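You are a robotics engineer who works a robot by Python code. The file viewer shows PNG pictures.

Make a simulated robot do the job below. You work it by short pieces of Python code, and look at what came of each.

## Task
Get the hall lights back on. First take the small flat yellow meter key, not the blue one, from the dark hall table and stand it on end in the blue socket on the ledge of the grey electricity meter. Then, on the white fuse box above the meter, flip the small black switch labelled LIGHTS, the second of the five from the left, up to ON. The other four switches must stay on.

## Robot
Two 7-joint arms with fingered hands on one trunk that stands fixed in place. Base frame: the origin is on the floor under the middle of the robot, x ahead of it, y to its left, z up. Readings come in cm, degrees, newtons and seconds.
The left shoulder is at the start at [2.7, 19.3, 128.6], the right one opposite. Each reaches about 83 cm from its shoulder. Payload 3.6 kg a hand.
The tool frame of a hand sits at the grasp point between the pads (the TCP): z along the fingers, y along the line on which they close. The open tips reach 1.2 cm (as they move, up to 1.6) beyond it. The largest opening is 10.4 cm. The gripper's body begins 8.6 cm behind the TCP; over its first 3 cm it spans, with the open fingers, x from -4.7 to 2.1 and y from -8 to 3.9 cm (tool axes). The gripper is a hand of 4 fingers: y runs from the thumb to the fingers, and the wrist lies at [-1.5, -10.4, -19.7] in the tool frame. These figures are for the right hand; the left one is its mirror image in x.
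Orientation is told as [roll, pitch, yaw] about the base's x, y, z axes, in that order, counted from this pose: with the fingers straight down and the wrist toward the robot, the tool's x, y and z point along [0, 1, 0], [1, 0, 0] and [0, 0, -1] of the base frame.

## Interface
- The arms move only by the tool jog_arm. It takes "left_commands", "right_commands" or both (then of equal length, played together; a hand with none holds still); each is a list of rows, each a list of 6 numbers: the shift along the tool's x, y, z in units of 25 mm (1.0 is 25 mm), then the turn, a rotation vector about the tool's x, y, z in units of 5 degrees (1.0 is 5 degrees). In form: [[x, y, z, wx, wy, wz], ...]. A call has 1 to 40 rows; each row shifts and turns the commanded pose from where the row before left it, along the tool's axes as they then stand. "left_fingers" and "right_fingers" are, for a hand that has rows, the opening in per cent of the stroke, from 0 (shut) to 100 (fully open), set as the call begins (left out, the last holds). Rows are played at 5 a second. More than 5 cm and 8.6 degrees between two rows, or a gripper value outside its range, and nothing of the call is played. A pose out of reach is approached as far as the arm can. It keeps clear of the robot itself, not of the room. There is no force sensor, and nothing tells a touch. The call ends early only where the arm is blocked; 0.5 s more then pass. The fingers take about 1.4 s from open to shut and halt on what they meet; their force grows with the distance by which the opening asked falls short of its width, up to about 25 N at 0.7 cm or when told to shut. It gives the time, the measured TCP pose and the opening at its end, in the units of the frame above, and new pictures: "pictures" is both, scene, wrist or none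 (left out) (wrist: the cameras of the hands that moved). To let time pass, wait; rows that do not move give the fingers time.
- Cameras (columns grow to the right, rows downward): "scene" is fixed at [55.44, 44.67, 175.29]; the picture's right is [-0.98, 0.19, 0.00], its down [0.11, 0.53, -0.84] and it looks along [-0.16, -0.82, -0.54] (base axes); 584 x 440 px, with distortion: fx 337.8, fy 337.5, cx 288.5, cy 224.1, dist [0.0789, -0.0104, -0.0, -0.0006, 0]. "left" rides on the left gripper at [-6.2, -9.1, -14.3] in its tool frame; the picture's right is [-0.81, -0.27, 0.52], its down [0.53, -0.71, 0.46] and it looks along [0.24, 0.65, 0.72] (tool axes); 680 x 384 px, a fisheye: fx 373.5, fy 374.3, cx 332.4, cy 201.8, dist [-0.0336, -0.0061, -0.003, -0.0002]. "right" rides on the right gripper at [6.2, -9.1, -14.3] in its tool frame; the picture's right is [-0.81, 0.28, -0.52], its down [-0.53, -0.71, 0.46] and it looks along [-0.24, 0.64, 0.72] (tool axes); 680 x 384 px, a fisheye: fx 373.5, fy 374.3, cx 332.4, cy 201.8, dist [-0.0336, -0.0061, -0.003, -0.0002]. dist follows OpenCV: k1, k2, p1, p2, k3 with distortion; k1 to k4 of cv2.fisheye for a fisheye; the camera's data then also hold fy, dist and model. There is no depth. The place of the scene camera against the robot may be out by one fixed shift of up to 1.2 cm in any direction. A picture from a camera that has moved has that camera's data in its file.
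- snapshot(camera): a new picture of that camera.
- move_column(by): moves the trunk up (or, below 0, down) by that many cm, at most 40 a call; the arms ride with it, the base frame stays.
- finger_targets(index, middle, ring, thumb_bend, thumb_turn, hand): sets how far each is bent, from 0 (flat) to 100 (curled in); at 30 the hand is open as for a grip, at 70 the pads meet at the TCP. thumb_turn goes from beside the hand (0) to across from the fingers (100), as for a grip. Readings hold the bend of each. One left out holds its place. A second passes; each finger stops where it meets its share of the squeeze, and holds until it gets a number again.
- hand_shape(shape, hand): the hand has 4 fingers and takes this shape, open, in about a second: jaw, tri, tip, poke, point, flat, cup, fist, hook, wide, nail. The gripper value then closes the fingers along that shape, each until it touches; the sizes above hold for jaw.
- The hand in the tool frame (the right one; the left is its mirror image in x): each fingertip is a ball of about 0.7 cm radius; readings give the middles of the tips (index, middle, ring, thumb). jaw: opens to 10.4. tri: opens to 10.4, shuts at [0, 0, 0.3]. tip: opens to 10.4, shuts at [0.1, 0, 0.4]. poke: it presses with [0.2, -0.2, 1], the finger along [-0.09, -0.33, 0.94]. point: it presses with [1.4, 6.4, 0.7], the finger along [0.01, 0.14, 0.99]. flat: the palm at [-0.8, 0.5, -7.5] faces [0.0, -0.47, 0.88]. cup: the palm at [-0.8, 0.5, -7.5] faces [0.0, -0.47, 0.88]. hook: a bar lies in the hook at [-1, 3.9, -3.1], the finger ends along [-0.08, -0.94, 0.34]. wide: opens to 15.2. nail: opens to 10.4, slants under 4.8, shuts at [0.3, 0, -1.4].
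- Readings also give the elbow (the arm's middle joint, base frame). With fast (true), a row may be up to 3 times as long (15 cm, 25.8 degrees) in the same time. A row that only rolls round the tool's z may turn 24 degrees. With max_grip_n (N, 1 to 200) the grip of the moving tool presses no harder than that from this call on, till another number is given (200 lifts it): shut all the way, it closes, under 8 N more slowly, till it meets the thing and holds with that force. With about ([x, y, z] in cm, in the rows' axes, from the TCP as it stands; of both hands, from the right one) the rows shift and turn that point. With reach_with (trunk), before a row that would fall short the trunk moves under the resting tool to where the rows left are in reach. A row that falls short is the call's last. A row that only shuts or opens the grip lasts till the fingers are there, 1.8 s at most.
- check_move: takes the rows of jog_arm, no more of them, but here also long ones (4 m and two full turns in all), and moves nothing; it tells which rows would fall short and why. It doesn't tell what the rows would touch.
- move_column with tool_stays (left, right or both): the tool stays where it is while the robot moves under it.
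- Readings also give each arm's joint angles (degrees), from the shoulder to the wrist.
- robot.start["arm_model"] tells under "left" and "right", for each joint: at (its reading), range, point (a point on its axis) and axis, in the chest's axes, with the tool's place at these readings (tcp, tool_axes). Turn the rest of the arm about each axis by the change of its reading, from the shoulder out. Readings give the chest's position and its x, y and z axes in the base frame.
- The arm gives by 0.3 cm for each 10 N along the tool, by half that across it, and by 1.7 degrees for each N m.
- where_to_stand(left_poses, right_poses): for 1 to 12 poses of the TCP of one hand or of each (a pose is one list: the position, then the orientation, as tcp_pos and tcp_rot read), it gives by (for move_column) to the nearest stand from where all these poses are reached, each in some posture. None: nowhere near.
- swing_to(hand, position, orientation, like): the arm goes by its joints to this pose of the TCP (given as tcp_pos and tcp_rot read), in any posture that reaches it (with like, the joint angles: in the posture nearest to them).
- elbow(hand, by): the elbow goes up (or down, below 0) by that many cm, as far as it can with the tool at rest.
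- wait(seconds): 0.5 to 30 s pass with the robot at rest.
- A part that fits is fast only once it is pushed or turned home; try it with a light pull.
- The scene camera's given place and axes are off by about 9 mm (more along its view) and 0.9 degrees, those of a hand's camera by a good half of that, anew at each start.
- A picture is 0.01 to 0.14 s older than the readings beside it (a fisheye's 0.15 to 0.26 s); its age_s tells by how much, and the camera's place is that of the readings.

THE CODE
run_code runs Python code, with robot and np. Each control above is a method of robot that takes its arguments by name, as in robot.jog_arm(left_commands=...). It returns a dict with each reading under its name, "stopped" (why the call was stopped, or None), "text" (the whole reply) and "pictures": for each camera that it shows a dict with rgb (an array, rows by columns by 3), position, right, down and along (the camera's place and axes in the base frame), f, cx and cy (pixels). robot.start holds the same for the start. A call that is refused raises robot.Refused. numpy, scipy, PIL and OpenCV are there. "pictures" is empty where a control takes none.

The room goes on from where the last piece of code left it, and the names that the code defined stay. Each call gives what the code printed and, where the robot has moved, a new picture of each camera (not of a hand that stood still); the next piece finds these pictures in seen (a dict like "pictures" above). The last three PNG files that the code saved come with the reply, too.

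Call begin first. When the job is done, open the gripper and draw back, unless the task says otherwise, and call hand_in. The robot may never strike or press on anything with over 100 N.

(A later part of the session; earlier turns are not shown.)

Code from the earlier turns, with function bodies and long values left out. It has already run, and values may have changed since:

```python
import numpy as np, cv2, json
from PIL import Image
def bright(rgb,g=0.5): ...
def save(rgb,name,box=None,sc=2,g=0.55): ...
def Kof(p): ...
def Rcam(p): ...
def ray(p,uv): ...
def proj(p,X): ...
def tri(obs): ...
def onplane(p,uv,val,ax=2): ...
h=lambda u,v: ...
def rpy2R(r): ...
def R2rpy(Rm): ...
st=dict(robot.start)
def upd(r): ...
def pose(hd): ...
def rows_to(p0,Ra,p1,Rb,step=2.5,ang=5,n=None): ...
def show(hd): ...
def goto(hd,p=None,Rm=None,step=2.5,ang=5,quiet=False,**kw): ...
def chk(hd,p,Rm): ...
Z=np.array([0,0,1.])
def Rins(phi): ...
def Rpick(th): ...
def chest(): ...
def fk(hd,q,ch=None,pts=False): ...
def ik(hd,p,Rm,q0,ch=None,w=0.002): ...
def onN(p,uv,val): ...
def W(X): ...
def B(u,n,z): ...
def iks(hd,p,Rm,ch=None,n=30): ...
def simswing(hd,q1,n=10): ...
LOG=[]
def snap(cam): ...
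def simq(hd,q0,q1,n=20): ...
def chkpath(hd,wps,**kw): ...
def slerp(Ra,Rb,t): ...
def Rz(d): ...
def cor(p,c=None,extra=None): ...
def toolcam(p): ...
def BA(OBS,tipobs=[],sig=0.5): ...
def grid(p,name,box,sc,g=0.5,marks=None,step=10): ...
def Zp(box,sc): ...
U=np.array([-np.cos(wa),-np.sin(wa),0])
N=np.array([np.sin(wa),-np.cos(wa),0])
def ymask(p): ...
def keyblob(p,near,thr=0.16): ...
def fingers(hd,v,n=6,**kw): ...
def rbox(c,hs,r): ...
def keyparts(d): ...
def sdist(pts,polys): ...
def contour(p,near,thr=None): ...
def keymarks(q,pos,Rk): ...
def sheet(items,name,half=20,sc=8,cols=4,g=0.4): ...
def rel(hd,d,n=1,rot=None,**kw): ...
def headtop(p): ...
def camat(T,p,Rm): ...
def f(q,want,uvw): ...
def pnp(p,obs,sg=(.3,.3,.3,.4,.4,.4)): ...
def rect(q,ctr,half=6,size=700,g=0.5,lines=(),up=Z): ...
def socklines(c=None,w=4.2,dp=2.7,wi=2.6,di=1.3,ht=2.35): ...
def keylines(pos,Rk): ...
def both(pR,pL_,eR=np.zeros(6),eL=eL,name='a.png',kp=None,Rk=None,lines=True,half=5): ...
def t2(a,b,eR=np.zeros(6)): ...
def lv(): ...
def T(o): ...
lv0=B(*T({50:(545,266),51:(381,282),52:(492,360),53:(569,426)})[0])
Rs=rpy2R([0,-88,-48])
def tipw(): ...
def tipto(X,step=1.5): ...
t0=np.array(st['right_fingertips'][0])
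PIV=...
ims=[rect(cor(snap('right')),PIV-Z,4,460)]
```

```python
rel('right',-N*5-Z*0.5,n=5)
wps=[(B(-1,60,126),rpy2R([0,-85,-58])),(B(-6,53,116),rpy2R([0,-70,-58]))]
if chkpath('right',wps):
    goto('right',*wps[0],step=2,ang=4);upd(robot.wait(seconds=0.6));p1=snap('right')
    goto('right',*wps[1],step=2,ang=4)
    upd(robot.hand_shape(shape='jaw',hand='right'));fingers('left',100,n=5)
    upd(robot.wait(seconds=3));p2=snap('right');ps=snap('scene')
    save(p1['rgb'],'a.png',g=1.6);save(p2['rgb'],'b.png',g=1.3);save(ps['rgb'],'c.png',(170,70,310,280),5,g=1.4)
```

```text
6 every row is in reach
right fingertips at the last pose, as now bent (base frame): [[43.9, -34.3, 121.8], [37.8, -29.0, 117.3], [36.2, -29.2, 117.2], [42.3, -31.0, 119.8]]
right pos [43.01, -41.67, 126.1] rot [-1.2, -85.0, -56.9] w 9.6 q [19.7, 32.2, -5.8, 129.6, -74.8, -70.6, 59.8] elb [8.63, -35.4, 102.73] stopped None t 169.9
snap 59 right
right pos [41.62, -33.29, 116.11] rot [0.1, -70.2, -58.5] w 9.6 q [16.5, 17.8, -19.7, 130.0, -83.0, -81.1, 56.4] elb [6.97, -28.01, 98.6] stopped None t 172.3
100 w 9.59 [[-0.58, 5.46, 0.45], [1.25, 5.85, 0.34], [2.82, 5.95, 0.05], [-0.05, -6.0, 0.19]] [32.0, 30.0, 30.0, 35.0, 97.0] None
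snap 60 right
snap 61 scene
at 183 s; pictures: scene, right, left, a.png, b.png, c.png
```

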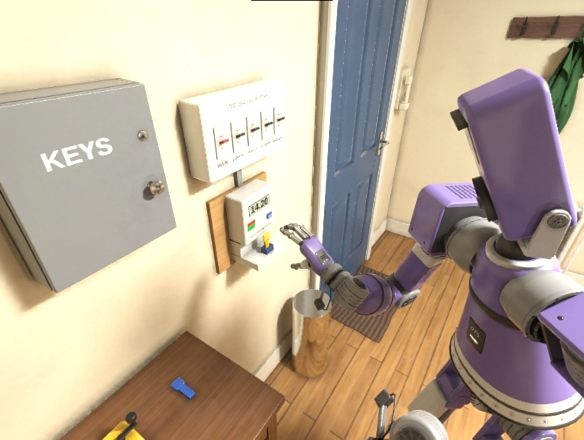

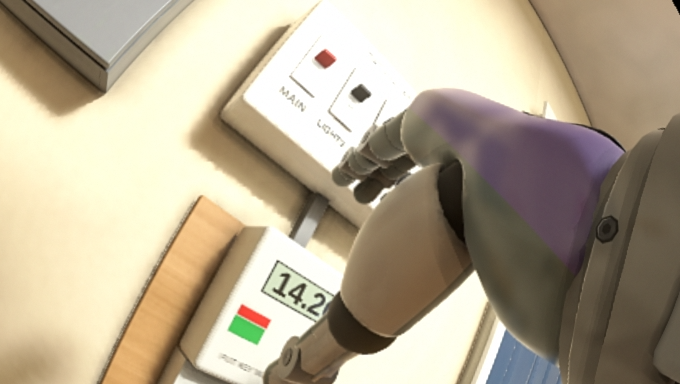

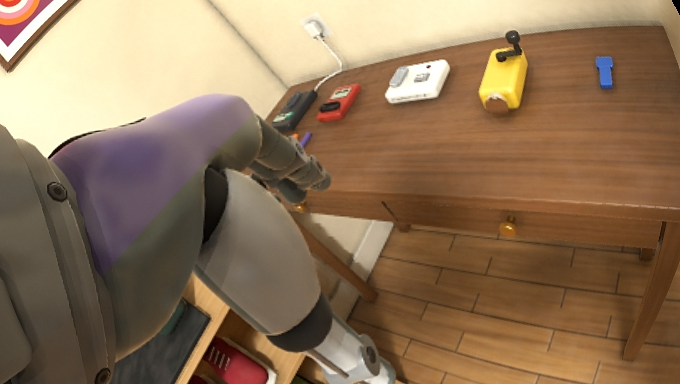

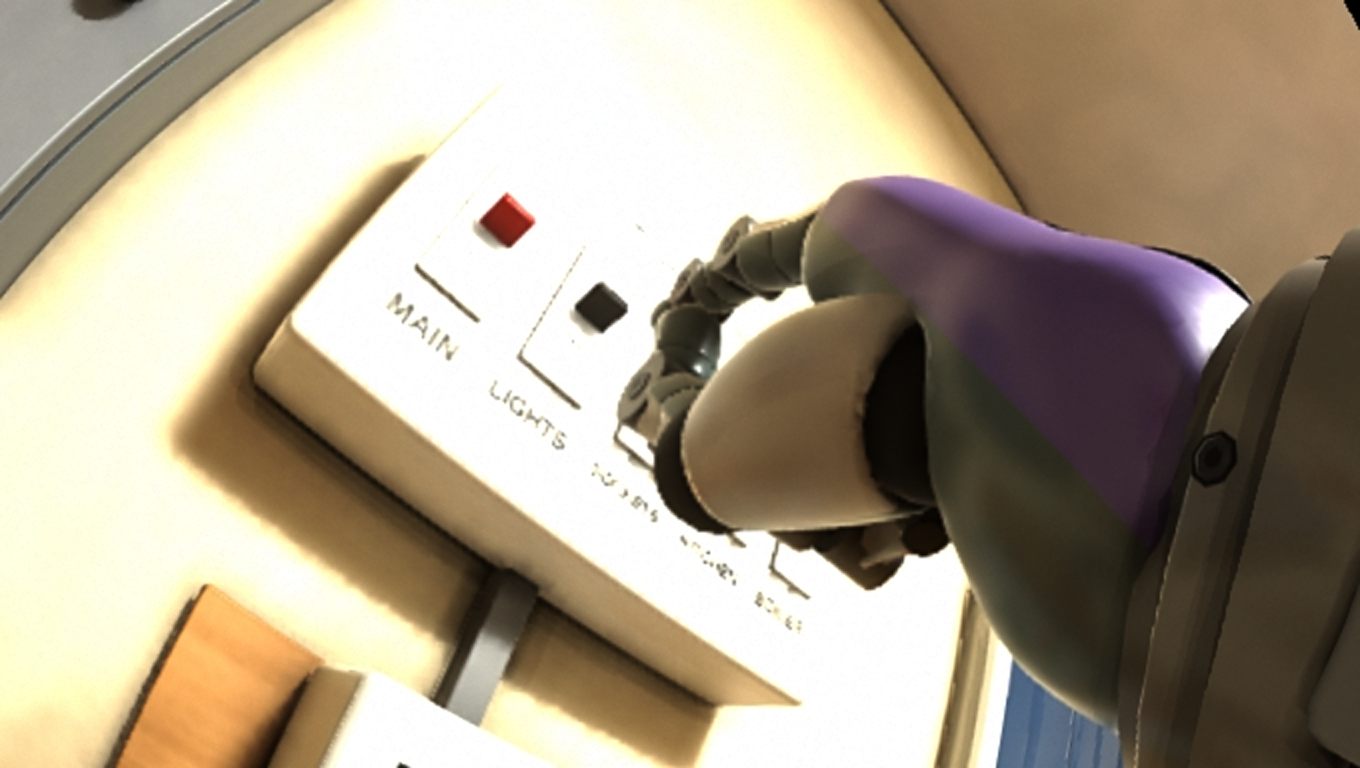

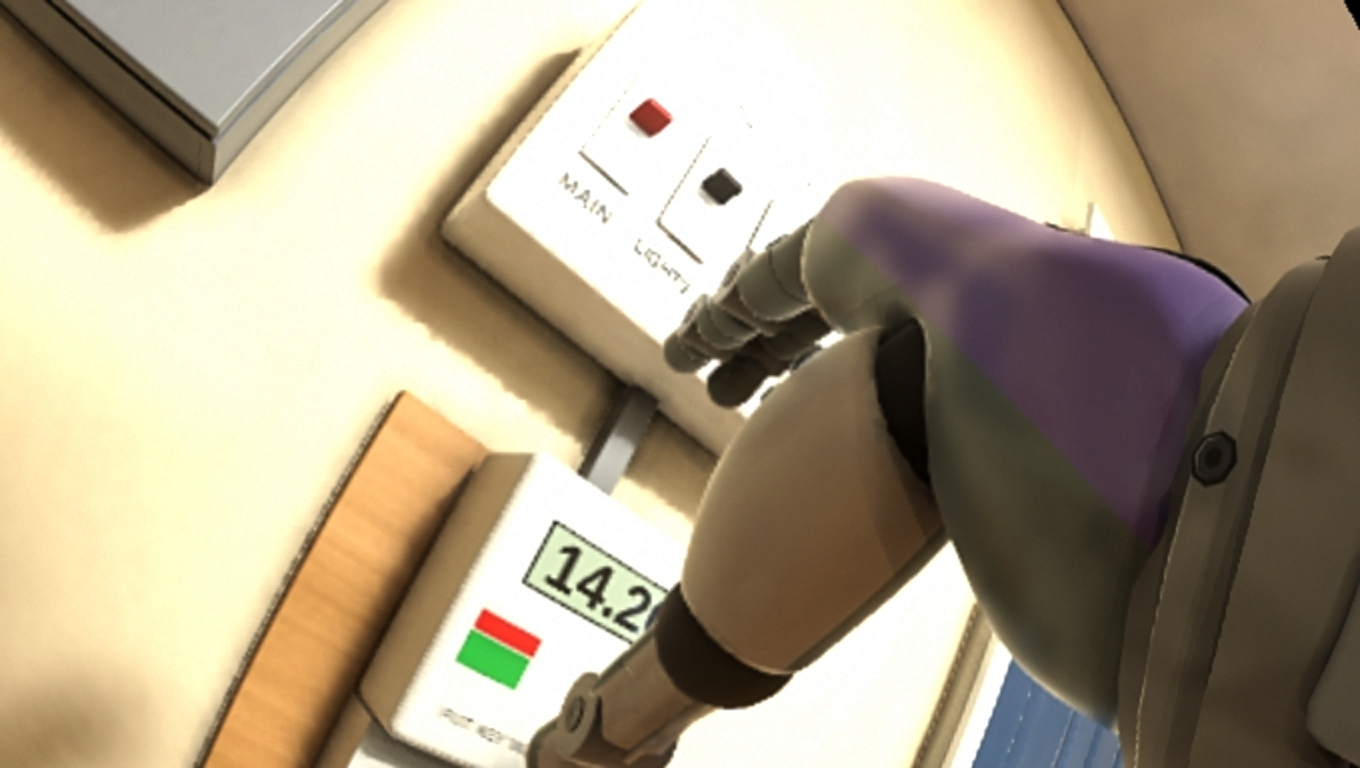

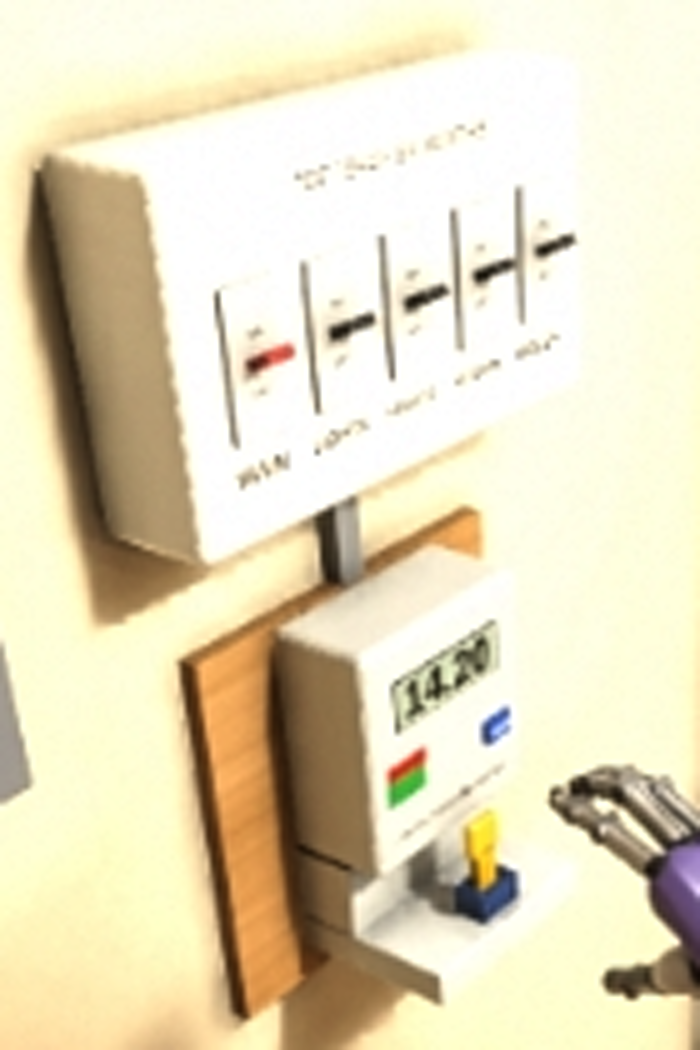

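Request:
hand_in()

```text
Handed in.
```

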